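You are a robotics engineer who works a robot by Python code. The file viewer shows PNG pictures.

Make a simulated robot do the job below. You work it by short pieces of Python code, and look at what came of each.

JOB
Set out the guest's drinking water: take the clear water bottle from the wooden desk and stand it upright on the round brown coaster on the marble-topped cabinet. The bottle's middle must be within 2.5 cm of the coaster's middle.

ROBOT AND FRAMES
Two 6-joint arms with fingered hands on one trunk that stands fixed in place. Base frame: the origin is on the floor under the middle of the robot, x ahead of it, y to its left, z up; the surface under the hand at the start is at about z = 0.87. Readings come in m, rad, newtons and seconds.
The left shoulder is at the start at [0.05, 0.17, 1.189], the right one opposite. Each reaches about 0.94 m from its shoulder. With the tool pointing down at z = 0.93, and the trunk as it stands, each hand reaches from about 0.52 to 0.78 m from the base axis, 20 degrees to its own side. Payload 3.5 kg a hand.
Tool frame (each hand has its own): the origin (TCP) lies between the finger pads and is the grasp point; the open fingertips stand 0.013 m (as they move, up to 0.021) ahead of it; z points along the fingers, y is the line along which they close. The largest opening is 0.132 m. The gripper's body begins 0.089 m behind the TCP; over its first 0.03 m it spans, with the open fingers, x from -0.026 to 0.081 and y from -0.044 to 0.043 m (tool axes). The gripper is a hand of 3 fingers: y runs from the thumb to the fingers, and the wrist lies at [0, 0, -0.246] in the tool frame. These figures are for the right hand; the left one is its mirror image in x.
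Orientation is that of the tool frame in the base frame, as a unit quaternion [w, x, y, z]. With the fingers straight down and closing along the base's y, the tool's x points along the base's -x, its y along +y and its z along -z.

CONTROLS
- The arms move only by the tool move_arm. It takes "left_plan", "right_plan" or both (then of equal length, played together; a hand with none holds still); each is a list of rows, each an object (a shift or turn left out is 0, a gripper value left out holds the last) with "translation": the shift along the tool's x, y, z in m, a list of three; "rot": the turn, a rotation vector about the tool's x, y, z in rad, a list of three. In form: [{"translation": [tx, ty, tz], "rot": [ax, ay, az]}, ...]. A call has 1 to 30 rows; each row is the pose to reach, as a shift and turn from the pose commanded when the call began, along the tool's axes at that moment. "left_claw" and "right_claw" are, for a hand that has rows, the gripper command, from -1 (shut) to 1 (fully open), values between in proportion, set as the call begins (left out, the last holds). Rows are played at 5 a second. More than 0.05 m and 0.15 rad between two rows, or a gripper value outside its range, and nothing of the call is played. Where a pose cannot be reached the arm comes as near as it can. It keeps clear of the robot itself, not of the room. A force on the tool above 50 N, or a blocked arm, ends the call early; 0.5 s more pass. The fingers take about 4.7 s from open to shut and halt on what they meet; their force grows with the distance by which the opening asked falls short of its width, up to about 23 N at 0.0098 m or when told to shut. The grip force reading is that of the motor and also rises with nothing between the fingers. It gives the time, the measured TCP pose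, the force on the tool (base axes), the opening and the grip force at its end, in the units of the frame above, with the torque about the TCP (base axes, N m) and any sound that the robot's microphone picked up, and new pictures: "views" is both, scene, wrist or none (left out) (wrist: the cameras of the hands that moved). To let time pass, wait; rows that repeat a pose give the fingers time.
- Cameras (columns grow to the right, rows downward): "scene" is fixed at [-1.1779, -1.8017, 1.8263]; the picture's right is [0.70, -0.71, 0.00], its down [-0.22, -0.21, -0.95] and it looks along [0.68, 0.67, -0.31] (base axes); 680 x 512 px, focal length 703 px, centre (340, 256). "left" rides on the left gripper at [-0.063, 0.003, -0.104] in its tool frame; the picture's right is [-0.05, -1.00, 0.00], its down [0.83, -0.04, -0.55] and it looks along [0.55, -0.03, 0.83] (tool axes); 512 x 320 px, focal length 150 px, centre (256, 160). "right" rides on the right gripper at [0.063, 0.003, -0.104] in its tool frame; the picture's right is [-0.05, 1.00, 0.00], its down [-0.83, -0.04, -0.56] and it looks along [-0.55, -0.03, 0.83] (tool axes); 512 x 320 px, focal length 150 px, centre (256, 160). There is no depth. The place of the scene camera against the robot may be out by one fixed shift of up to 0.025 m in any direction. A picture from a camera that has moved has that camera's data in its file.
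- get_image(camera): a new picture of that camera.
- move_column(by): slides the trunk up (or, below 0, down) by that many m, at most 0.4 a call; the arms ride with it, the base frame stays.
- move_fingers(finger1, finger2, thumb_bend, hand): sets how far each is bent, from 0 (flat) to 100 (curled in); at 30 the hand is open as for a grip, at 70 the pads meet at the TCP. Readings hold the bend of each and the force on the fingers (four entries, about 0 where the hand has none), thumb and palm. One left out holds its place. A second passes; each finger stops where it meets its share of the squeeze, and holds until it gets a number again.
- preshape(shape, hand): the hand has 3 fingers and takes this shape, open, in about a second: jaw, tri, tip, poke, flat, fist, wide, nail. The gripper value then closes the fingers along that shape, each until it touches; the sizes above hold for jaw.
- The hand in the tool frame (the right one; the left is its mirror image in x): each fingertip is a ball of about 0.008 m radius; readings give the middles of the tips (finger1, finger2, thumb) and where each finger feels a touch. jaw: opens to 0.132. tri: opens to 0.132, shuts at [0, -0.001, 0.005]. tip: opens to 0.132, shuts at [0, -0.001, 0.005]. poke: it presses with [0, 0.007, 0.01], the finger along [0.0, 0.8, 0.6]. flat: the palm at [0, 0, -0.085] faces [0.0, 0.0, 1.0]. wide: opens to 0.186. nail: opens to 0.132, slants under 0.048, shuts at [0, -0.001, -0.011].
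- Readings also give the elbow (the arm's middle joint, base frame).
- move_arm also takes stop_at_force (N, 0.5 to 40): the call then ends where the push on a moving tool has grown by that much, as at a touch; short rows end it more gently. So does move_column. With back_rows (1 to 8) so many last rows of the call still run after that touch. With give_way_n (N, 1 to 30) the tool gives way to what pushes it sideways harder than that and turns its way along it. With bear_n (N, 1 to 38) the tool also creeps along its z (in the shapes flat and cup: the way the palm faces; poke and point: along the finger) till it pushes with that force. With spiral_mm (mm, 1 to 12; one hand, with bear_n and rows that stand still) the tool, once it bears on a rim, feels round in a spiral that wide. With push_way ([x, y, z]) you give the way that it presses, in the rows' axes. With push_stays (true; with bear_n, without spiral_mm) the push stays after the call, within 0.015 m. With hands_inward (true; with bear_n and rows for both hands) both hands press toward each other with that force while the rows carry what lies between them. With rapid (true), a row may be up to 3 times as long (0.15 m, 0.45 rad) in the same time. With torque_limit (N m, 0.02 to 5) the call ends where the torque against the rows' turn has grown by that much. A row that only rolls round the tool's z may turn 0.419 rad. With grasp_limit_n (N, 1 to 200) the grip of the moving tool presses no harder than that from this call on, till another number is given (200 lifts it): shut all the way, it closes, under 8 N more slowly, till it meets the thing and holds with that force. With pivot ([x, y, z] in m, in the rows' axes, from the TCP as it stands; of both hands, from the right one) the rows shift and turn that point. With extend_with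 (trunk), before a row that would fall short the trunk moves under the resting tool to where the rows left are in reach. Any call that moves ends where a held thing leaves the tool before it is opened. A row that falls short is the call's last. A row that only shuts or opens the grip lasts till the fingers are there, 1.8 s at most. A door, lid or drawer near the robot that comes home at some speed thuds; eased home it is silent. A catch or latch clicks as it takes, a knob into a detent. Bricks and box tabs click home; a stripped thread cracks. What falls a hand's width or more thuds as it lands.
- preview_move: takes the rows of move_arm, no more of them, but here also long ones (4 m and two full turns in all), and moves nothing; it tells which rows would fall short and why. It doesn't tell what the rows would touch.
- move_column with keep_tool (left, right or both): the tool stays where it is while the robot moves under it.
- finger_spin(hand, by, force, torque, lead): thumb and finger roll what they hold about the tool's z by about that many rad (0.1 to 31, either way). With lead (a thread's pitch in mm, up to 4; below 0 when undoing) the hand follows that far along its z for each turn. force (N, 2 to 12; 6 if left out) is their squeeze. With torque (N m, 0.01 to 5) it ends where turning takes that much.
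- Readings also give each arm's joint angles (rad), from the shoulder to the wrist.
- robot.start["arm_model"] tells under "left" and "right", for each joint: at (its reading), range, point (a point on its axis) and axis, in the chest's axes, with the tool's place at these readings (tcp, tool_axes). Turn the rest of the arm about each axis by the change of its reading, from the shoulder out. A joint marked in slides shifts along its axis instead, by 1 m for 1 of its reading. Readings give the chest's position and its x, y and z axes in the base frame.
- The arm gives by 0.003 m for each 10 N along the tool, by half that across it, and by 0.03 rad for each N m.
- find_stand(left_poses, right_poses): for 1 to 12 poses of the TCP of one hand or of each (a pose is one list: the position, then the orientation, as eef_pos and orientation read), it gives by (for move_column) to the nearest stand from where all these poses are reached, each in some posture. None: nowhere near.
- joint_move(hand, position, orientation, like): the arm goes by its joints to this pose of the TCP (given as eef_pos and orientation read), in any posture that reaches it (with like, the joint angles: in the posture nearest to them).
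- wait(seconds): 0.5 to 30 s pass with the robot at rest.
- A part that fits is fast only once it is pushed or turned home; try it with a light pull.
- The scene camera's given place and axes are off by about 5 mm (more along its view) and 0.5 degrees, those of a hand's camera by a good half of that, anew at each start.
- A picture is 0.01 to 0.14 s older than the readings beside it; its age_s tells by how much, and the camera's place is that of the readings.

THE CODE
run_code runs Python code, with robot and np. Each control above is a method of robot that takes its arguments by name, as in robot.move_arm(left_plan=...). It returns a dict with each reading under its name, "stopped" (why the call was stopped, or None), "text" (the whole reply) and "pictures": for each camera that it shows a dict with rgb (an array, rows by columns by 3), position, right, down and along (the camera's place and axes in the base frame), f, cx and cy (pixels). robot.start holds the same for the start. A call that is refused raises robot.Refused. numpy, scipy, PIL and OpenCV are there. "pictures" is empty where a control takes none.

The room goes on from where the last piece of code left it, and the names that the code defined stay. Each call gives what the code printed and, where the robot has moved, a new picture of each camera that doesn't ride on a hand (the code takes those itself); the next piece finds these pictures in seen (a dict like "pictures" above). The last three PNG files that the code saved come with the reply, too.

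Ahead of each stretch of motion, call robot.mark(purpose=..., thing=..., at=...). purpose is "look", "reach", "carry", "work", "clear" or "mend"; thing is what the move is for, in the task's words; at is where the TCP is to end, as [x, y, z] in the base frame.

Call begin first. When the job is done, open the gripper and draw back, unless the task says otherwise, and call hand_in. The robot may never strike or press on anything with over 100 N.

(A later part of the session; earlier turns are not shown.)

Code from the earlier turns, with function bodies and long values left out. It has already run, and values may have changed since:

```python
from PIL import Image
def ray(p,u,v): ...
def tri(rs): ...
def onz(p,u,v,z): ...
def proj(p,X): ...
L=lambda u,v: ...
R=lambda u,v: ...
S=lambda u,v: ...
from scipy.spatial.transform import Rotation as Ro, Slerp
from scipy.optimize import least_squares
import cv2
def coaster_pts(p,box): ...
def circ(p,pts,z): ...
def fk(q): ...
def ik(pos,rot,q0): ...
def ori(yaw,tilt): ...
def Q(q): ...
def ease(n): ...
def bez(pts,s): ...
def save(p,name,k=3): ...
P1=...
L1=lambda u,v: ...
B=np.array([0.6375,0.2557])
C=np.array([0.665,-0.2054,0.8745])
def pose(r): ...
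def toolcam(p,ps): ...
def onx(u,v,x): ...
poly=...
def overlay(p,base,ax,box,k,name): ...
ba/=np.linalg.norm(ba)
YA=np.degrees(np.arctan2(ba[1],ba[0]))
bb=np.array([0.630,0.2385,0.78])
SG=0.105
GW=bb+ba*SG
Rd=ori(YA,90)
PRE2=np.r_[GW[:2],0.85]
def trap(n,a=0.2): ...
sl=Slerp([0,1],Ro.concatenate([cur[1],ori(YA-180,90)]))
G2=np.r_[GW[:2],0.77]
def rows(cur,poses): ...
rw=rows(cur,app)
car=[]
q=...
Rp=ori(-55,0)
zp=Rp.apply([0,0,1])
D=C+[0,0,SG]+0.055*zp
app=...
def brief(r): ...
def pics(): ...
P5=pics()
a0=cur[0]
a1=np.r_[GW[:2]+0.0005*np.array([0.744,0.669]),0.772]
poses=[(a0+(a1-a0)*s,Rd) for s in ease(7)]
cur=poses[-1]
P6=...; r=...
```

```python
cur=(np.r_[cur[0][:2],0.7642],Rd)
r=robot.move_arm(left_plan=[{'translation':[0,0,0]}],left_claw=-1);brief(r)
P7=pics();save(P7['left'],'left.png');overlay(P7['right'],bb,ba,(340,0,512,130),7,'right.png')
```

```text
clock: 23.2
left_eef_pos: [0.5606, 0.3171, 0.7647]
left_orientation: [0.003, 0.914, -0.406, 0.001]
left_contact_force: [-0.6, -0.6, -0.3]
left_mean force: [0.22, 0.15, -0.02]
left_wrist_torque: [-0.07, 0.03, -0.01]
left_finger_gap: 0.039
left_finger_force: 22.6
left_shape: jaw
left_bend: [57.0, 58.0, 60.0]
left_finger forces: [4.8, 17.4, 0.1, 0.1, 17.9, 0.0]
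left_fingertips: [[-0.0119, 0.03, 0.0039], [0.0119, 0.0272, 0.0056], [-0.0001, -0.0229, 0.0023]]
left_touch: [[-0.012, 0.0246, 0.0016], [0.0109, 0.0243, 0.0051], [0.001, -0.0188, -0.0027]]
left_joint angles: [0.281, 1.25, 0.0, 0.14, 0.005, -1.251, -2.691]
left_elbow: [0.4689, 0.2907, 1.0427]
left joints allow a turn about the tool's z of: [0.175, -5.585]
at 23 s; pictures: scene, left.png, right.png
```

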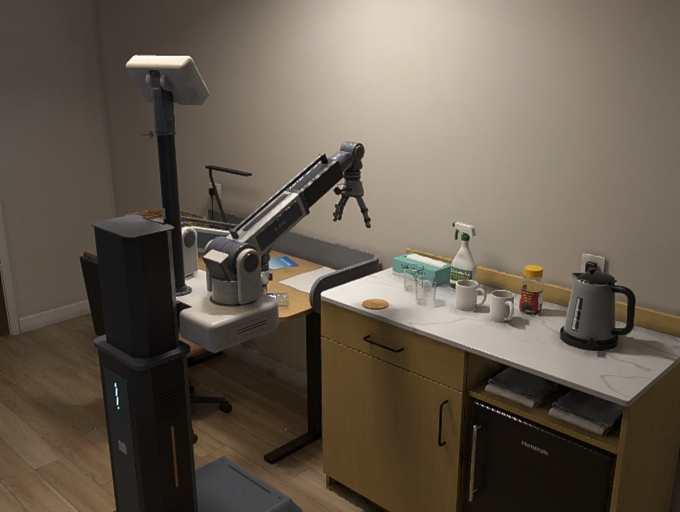

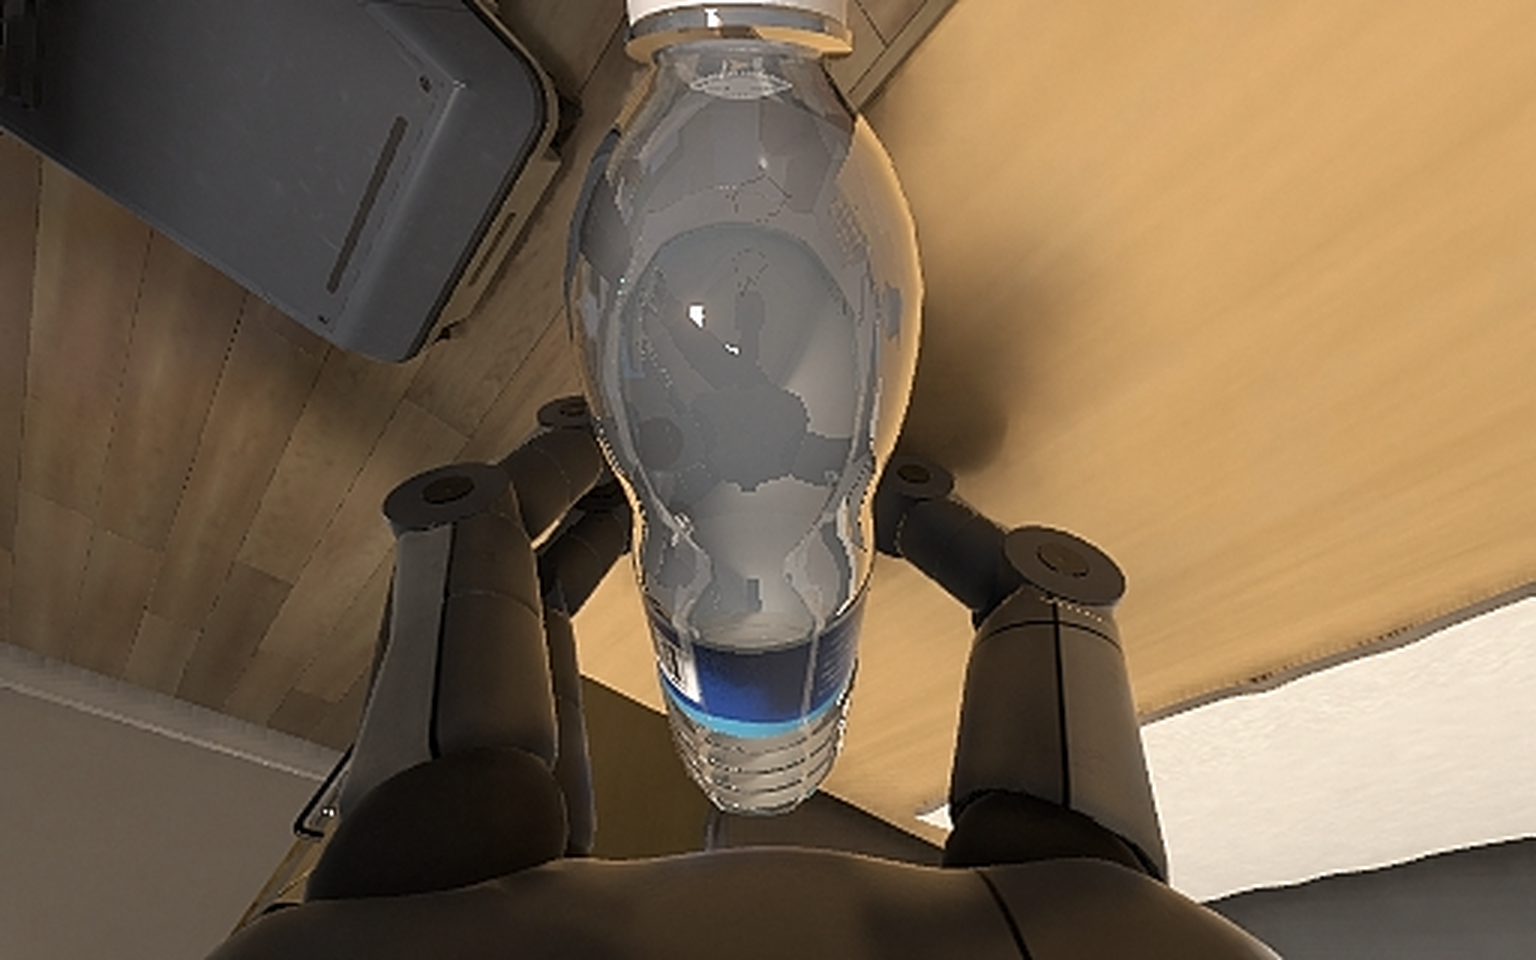

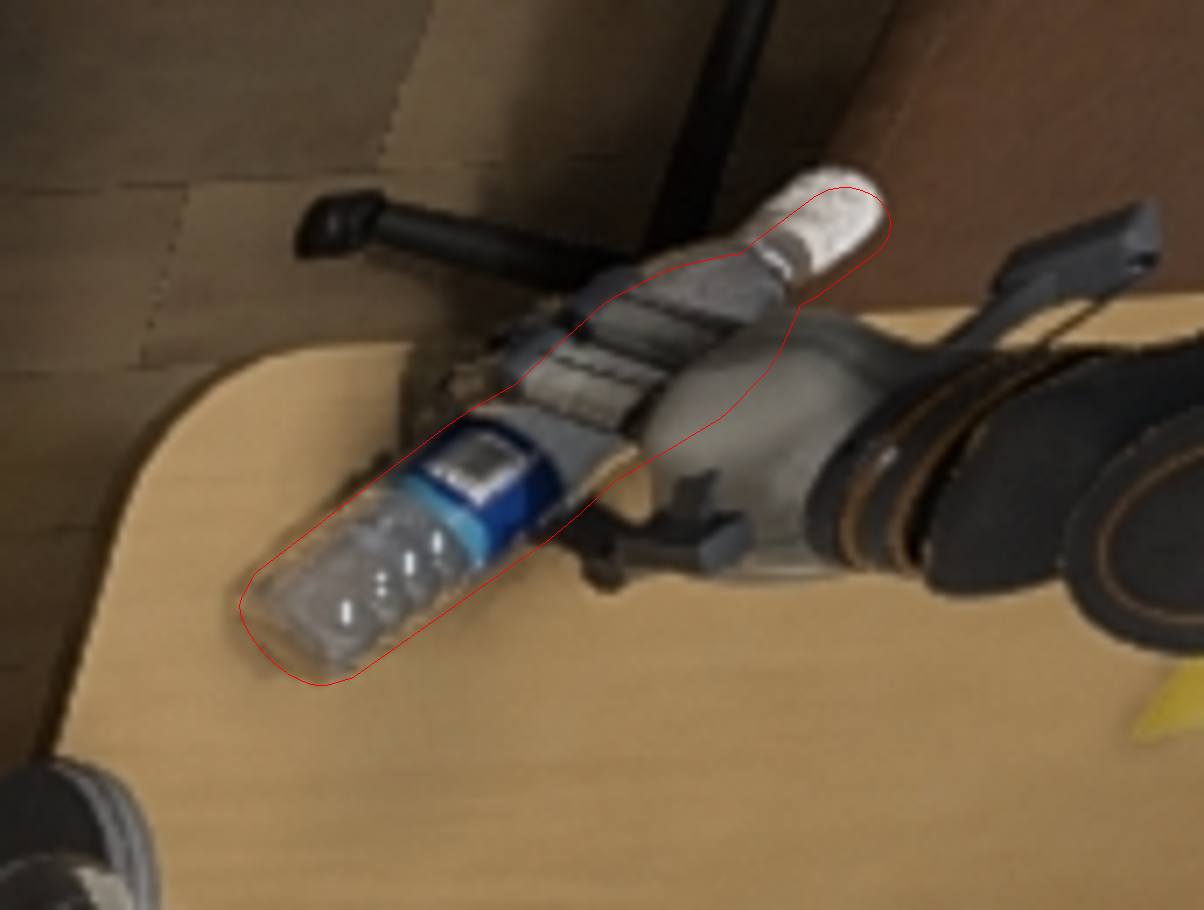

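```python
def fb(r): print(r['clock'],r['stopped'],'gap',r['left_finger_gap'],'bend',r['left_bend'],'F',r['left_finger forces'],'tips',r['left_fingertips'],'touch',r.get('left_touch'),'force',r.get('left_mean force',r['left_contact_force']),r['left_wrist_torque'])
r=robot.move_fingers(finger1=95,finger2=95,thumb_bend=95,hand='left');brief(r)
r=robot.wait(seconds=1.5);fb(r)
P8=pics();save(P8['left'],'left.png');overlay(P8['right'],bb,ba,(340,0,512,130),7,'right.png')
```

```text
clock: 24.5
left_eef_pos: [0.562, 0.3172, 0.7682]
left_orientation: [0.003, 0.914, -0.406, 0.0]
left_contact_force: [1.5, 3.2, 8.2]
left_mean force: [1.48, 2.24, 4.73]
left_wrist_torque: [-0.22, 0.19, 0.0]
left_finger_gap: 0.039
left_finger_force: 21.5
left_shape: fingers
left_bend: [55.0, 56.0, 64.0]
left_finger forces: [8.7, 18.5, 0.0, 0.0, 15.3, 0.0]
left_fingertips: [[-0.0118, 0.031, 0.0088], [0.0121, 0.0297, 0.0097], [0.001, -0.022, 0.0052]]
left_touch: [[-0.0118, 0.0305, 0.006], [0.0104, 0.0297, 0.0089], [0.0007, -0.0193, -0.0042]]
left_joint angles: [0.283, 1.257, 0.0, 0.141, 0.003, -1.26, -2.691]
left_elbow: [0.4704, 0.2911, 1.0441]
26.0 None gap 0.039 bend [55.0, 56.0, 65.0] F [8.7, 19.0, 0.0, 0.1, 15.5, 0.0] tips [[-0.0118, 0.031, 0.0088], [0.0121, 0.0297, 0.0097], [0.0007, -0.0225, 0.0073]] touch [[-0.0129, 0.0306, 0.0049], [0.0104, 0.0306, 0.0088], [0.0008, -0.02, -0.0058]] force [2.51, 3.27, 7.61] [-0.26, 0.2, -0.04]
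at 26 s; pictures: scene, left.png, right.png
```

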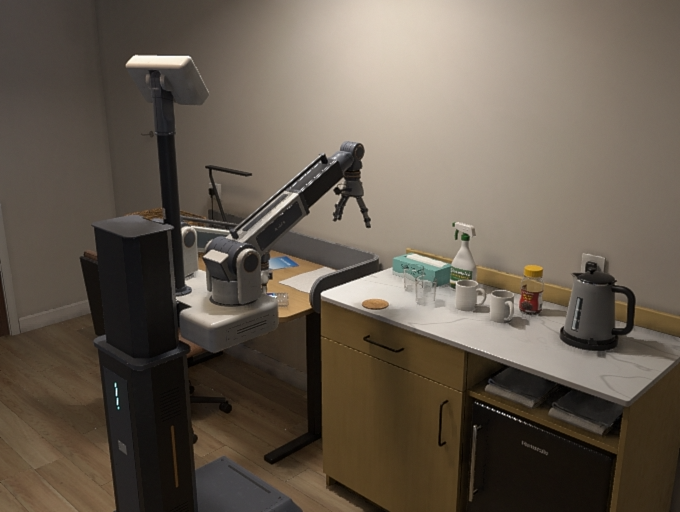

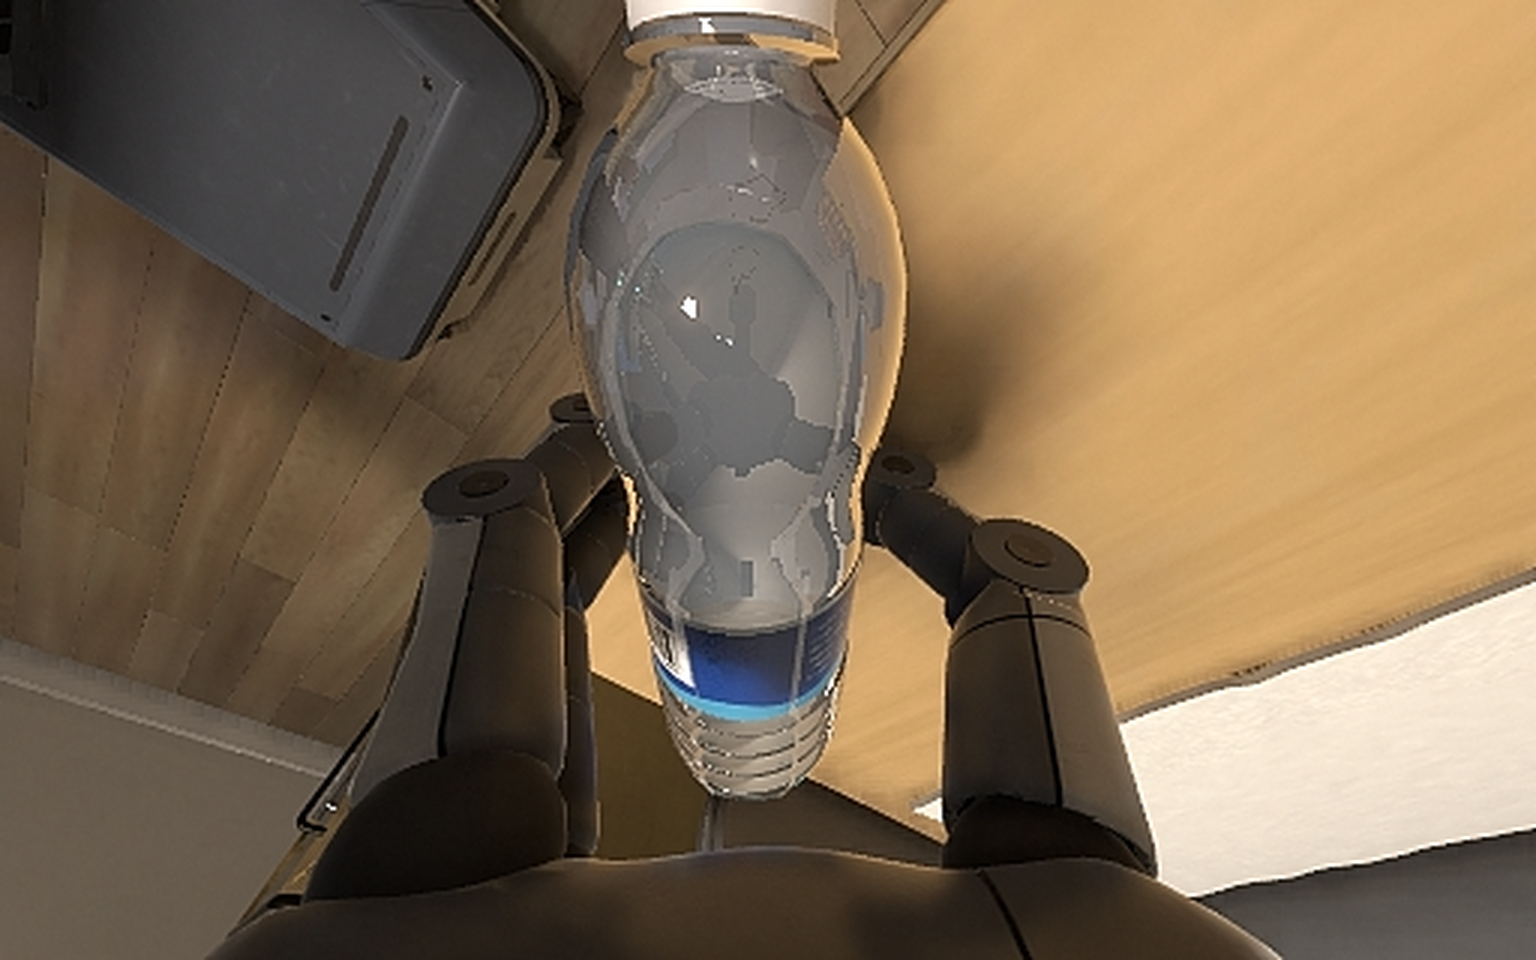

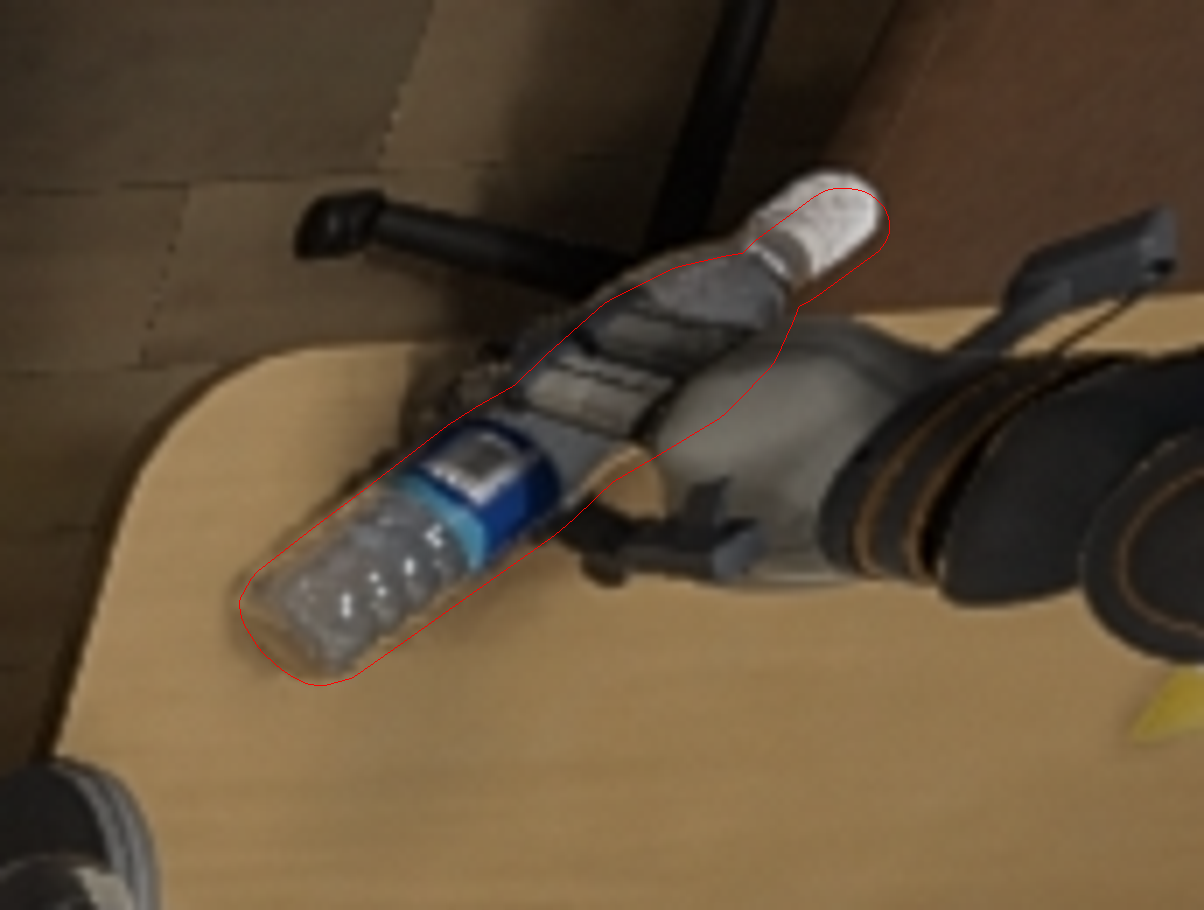

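```python
a0=cur[0];a1=a0+[0.004,0,0.034]
poses=[(bez([a0,a0+[0,0,0.02],a1],s),Rd) for s in ease(8)]
robot.mark(purpose='mend',thing='clear water bottle',at=a1.tolist())
r=robot.move_arm(left_plan=rows(cur,poses));fb(r);cur=poses[-1]
Pa=pics()
r=robot.wait(seconds=1.0);fb(r);print(r['left_eef_pos'])
P9=pics();save(P9['left'],'left.png');overlay(P9['right'],bb+[0.004,0,0.03],ba,(340,0,512,130),7,'right.png')
Image.fromarray(P9['scene']['rgb']).crop((220,230,380,350)).resize((1280,960),Image.BICUBIC).save('scene.png')
```

```text
27.8 None gap 0.0389 bend [54.0, 52.0, 68.0] F [6.9, 7.2, 0.0, 0.0, 14.1, 0.1] tips [[-0.0117, 0.0324, 0.0082], [0.0118, 0.0348, 0.0119], [0.0006, -0.0196, 0.0082]] touch [[-0.0119, 0.0332, -0.0027], [0.0121, 0.0348, -0.0006], [0.0012, -0.0166, -0.0034]] force [-1.0, -0.1, -4.4] [0.09, 0.04, 0.02]
28.8 None gap 0.0389 bend [54.0, 52.0, 68.0] F [6.8, 7.3, 0.0, 0.1, 14.1, 0.0] tips [[-0.0117, 0.0324, 0.0082], [0.0118, 0.0348, 0.0119], [0.0006, -0.0196, 0.0082]] touch [[-0.0121, 0.0335, -0.003], [0.0111, 0.0339, -0.0006], [0.001, -0.0179, -0.0033]] force [-0.19, -0.2, -5.24] [0.11, 0.02, -0.02]
[0.5642, 0.3168, 0.7978]
at 29 s; pictures: scene, left.png, right.png, scene.png
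```

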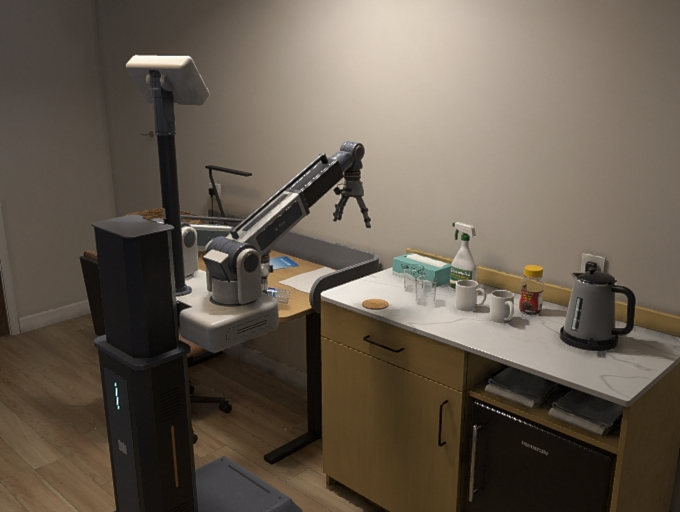

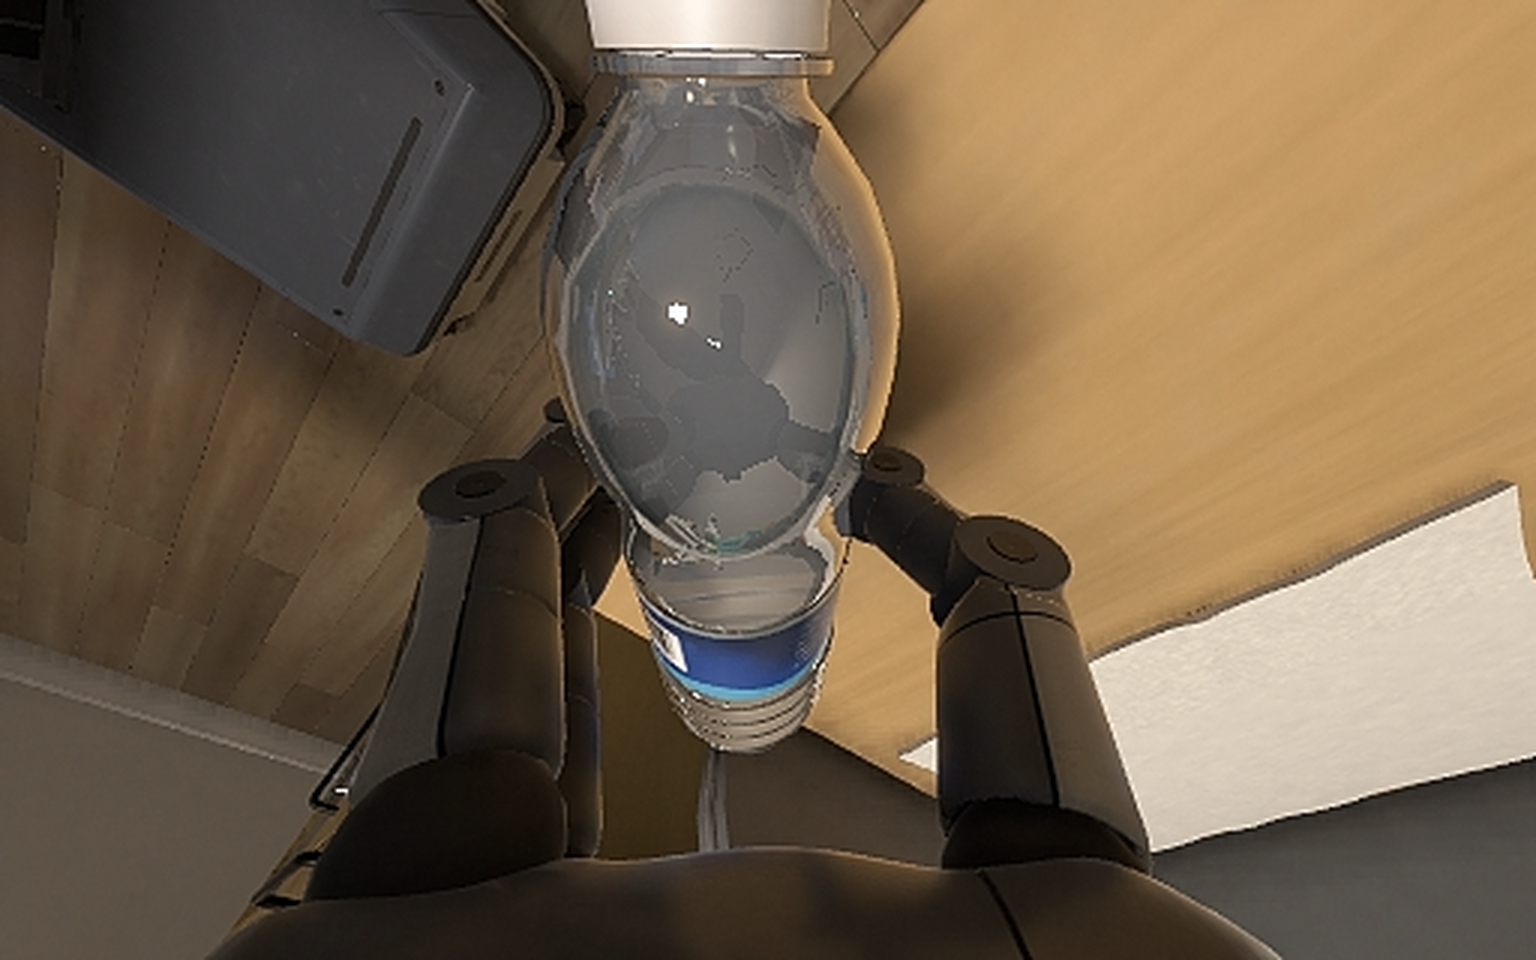

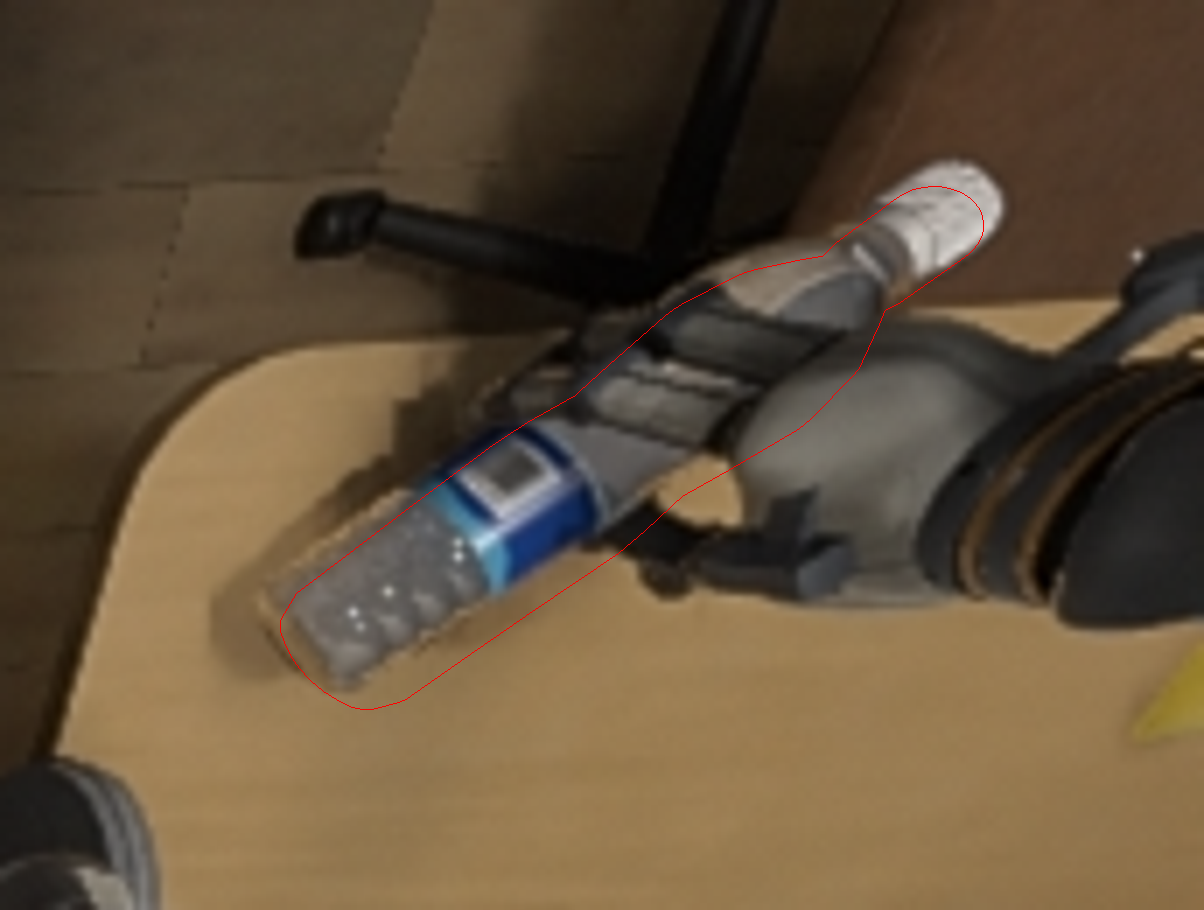

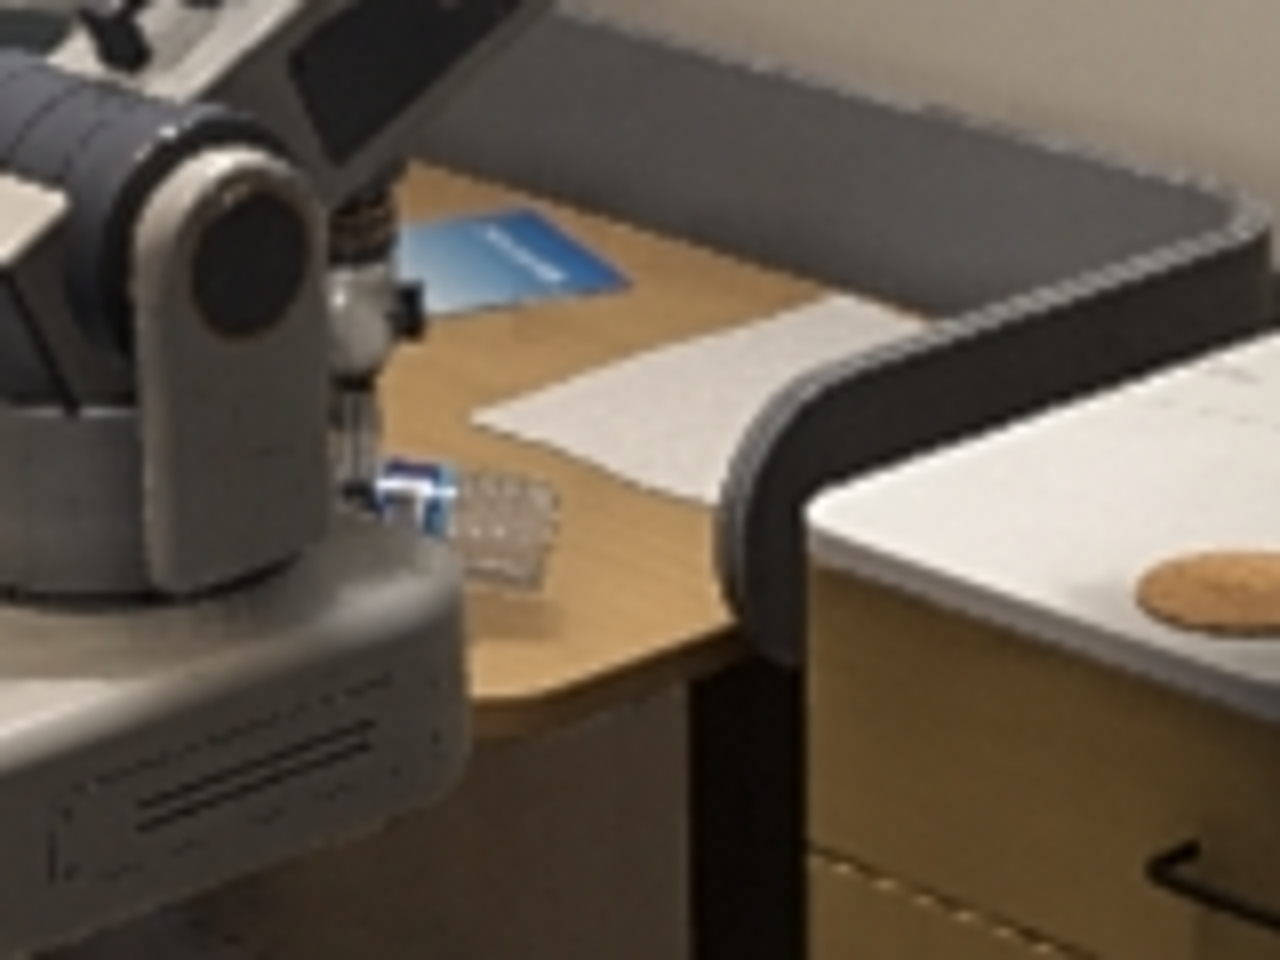

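```python
g=lambda p:cv2.cvtColor(p['left']['rgb'],cv2.COLOR_RGB2GRAY).astype(np.float32)
print('creep px',cv2.phaseCorrelate(g(Pa)[195:255,210:280],g(P9)[195:255,210:280]))
a0=cur[0]
def turn(s): return (bez([a0,[0.585,0.325,0.84],[0.60,0.32,0.88],[0.665,0.285,0.925]],s),ori(YA+(312-YA)*s,90-85*s**2.2))
q=np.array(r['left_joint angles'])
for s in np.linspace(0,1,11):
    a,b=turn(s);q=ik(a,b,q);print(a.round(3),q.round(2),'low',(a+b.apply([0.10,0.008,0.038]))[2].round(3))
t=robot.preview_move(left_plan=rows(cur,[turn(s) for s in np.linspace(0.05,1,20)]))['text'];print(t)
if t.startswith('every row'):
    poses=[turn(0.76*s) for s in trap(24,0.2)]
    robot.mark(purpose='mend',thing='clear water bottle',at=turn(1)[0].tolist())
    r=robot.move_arm(left_plan=rows(cur,poses));fb(r);cur=poses[-1]
    P10=pics();save(P10['left'],'left.png');Image.fromarray(P10['right']['rgb']).crop((340,0,512,130)).resize((1204,910),Image.BICUBIC).save('right.png')
```

```text
creep px ((-0.06562111633939338, -0.10653907062731705), 1.0069140480624306)
[0.564 0.317 0.798] [ 0.28  1.31 -0.    0.13  0.   -1.31 -2.69] low 0.76
[0.57  0.319 0.811] [ 0.28  1.33 -0.    0.14 -0.01 -1.34 -2.37] low 0.772
[0.576 0.32  0.823] [ 0.27  1.36 -0.    0.15 -0.02 -1.4  -2.05] low 0.781
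[0.583 0.32  0.836] [ 0.27  1.39  0.    0.17 -0.02 -1.49 -1.73] low 0.787
[0.59  0.319 0.848] [ 0.28  1.41 -0.    0.2   0.03 -1.6  -1.44] low 0.791
[0.598 0.317 0.86 ] [ 0.32  1.42  0.    0.22  0.13 -1.72 -1.16] low 0.793
[0.607 0.314 0.873] [ 0.38  1.42  0.    0.25  0.3  -1.8  -0.89] low 0.793
[0.618 0.309 0.886] [ 0.45  1.41  0.    0.26  0.54 -1.82 -0.63] low 0.793
[0.632 0.303 0.899] [ 0.53  1.36  0.    0.24  0.82 -1.76 -0.43] low 0.796
[0.647 0.295 0.912] [ 0.58  1.28  0.    0.21  1.15 -1.6  -0.33] low 0.805
[0.665 0.285 0.925] [ 0.58  1.15  0.    0.17  1.55 -1.4  -0.41] low 0.822
every row is in reach
left fingertips at the last pose, as now bent (base frame): [[0.697, 0.299, 0.937], [0.699, 0.3, 0.912], [0.656, 0.265, 0.925]]
34.0 None gap 0.0359 bend [55.0, 51.0, 68.0] F [4.9, 7.8, 0.1, 0.0, 12.5, 0.0] tips [[-0.0122, 0.0307, 0.0083], [0.0122, 0.0359, 0.0118], [0.0002, -0.0188, 0.007]] touch [[-0.0111, 0.0307, -0.0025], [0.0128, 0.0347, -0.0013], [0.0015, -0.0152, -0.0016]] force [-0.4, -0.1, -5.1] [-0.13, 0.03, 0.0]
at 34 s; pictures: scene, left.png, right.png
```

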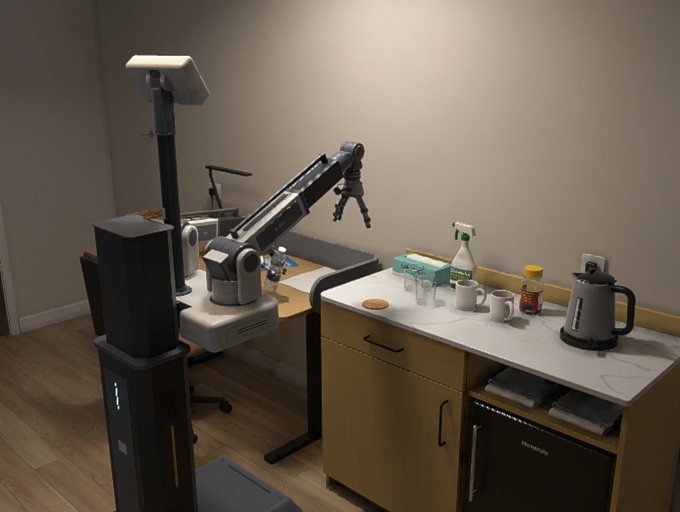

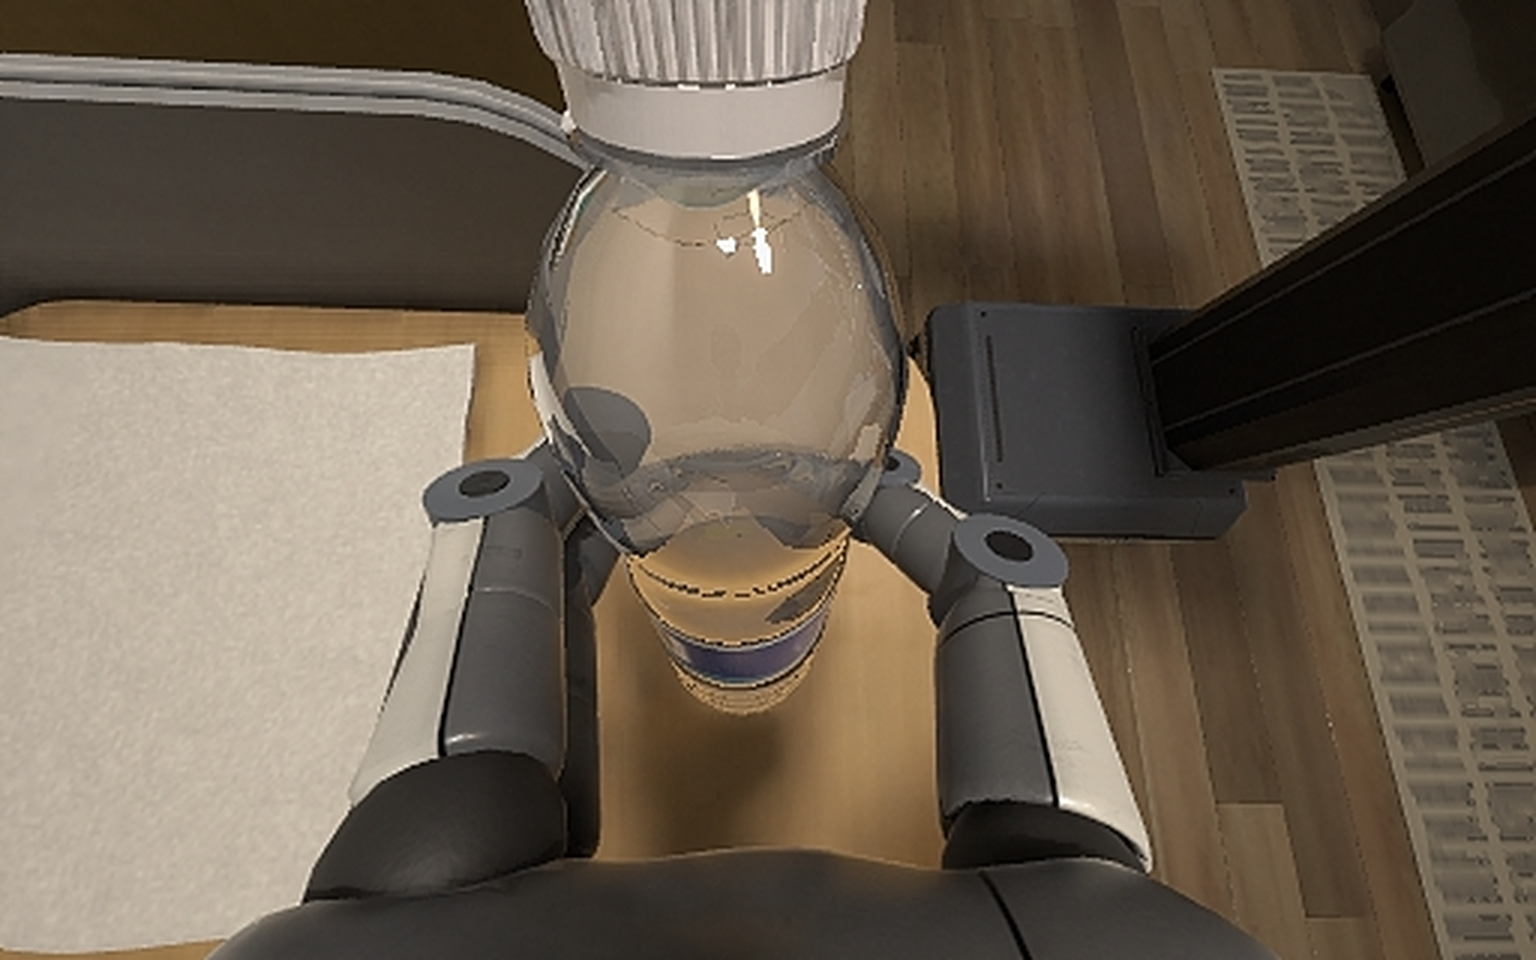

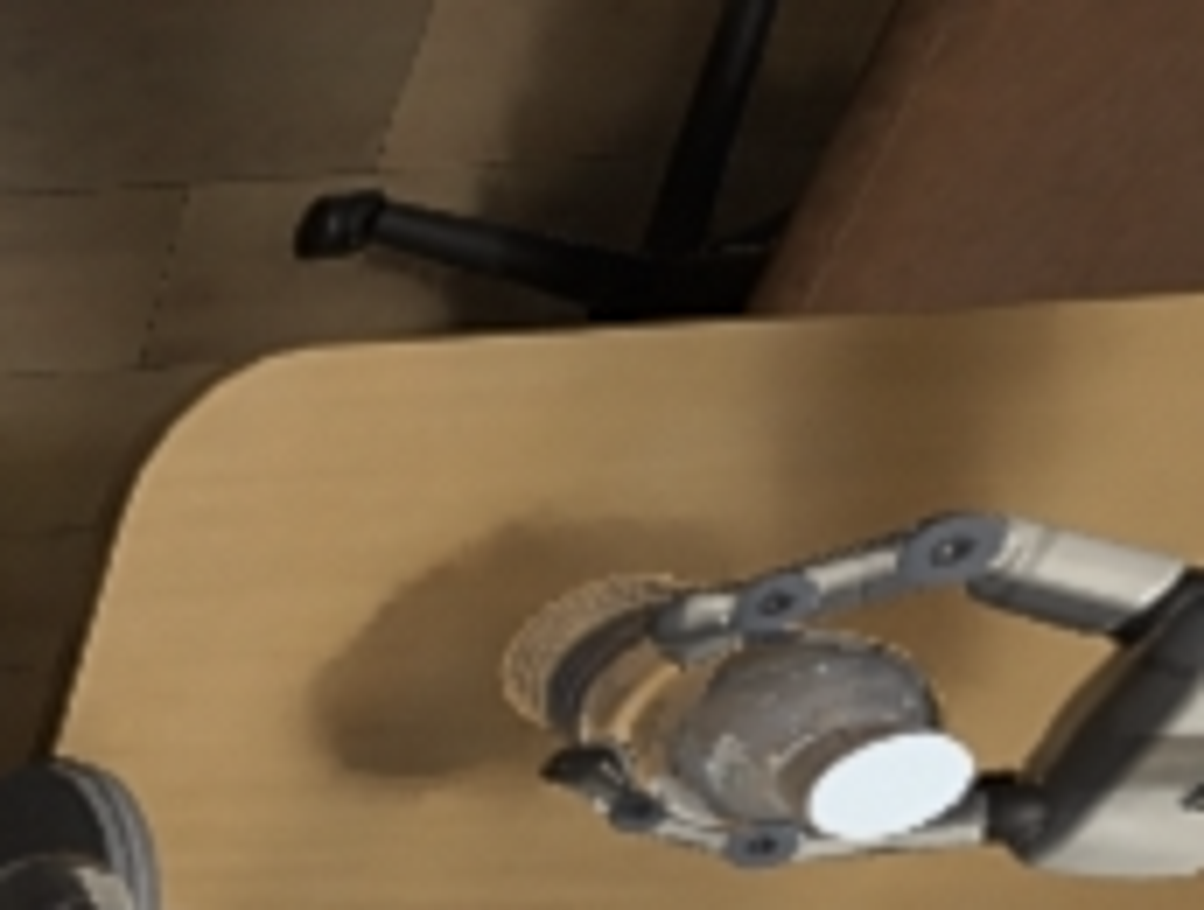

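```python
KS=np.array([0,0.008,0.03,0.055,0.085,0.098,0.11,0.125,0.14,0.152,0.163,0.172,0.178,0.182,0.186,0.203])
KR=np.array([0.027,0.031,0.032,0.031,0.030,0.029,0.027,0.0295,0.0315,0.0305,0.026,0.019,0.014,0.0155,0.015,0.0155])
def sdist(p,pts,base,ax,KR,k=3):
    out=[]
    for u,v in pts:
        o,d=ray(p,u/k,v/k);t0=(base+ax*0.1-o)@d
        X=o+np.outer(np.linspace(max(0.005,t0-0.13),t0+0.13,700),d)-base
        s=X@ax;rho=np.linalg.norm(X-np.outer(s,ax),axis=1)
        out.append(np.maximum(rho-np.interp(s,KS,KR),np.maximum(-s,s-KS[-1])).min())
    return np.array(out)
s6=[(690,40),(712,62),(690,95),(655,145),(625,200),(612,275),(620,370),(640,440),(655,490),(652,530),(660,580),(672,680),(680,740),(710,795),(920,45),(897,70),(925,115),(960,190),(977,270),(965,370),(935,450),(908,510),(905,545),(893,600),(875,670),(860,740),(825,795),(770,812)]
s5=[(731,25),(732,80),(845,25),(840,85),(790,3),(735,140),(700,195),(688,255),(692,315),(700,360),(697,400),(703,480),(707,560),(765,601),(826,565),(838,490),(850,410),(850,365),(866,300),(875,240),(862,175)]
s1=[tuple(x) for x in poly]
un=lambda v:v/np.linalg.norm(v)
def f(x):
    b=np.r_[x[0],x[1],0.781];a=np.array([np.cos(x[2]),np.sin(x[2]),0]);kr=x[5:]
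    return np.r_[sdist(P6['left'],s6,b,a,kr),sdist(P5['left'],s5,b,a,kr),sdist(P1,s1,np.r_[x[3],x[4],0.7496],np.array([0,0,1.]),kr),0.1*(kr-KR)]
o=least_squares(f,np.r_[bb[:2],np.radians(YA),B,KR],diff_step=1e-3,loss='soft_l1',f_scale=0.001);print(o.x,np.abs(o.fun).mean())
KR=o.x[5:];prof=list(zip(KS,KR))
def fitpose(Ps,ps,sl_,capR=None,x0=(0,0.008,-0.012,0,0.3)):
    a,Rr=ps
    def mk(x):
        ax=Rr.apply(un(np.array([-1,np.tan(x[3]),-np.tan(x[4])])));return a+Rr.apply(x[:3])-0.105*ax,ax
    def f(x):
        x=x-1;b,ax=mk(x);e=sdist(Ps['left'],sl_,b,ax,KR)
        if capR is not None:
            o,d=ray(Ps['right'],*capR);e=np.r_[e,0.5*np.cross(b+ax*KS[-1]-o,d)]
        return e
    o=least_squares(f,np.array(x0)+1,diff_step=3e-4,loss='soft_l1',f_scale=0.001);x=o.x-1
    b,ax=mk(x);print('mid in tool',x[:3],'side deg',np.degrees(x[3]).round(1),'pitch deg',np.degrees(x[4]).round(1),'res',np.abs(o.fun).mean().round(5),'base',b,'axis',ax)
    return b,ax
s10=[(527,0),(538,40),(866,0),(861,45),(563,120),(838,150),(560,205),(535,275),(527,340),(535,410),(560,475),(600,530),(860,205),(890,270),(908,350),(897,440),(870,500),(627,565),(655,630),(680,680),(848,545),(828,620),(810,675),(745,713)]
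s9=[(586,0),(593,65),(833,65),(829,0),(600,115),(560,190),(541,290),(555,390),(590,470),(624,540),(645,640),(675,715),(740,752),(815,705),(835,620),(850,540),(880,430),(901,310),(880,195),(835,115)]
fitpose(P9,(np.array([0.5642,0.3168,0.7978]),Rd),s9)
b,ax=fitpose(P10,pose(r),s10,(340+890/7,785/7))
overlay(P10['left'],b,ax,(100,0,400,280),4,'left.png');overlay(P10['right'],b,ax,(380,50,512,150),9,'right.png');overlay(P10['scene'],b,ax,(240,230,330,310),12,'scene.png')
```

```text
[0.6327 0.2424 2.3251 0.635  0.2587 0.0293 0.0308 0.0324 0.0308 0.0308 0.0304 0.0283 0.0306 0.0318 0.031  0.027  0.0222 0.0116 0.0155 0.0148 0.0163] 0.0004248854840686536
mid in tool [ 0.0008  0.008  -0.0125] side deg 2.1 pitch deg 9.1 res 0.0006 base [0.6309 0.2364 0.7937] axis [-0.687   0.7091  0.1589]
mid in tool [ 0.0071  0.0087 -0.0159] side deg 1.9 pitch deg 19.2 res 0.00037 base [0.6345 0.3621 0.8034] axis [ 0.0181 -0.4086  0.9125]
at 34 s; pictures: left.png, right.png, scene.png
```

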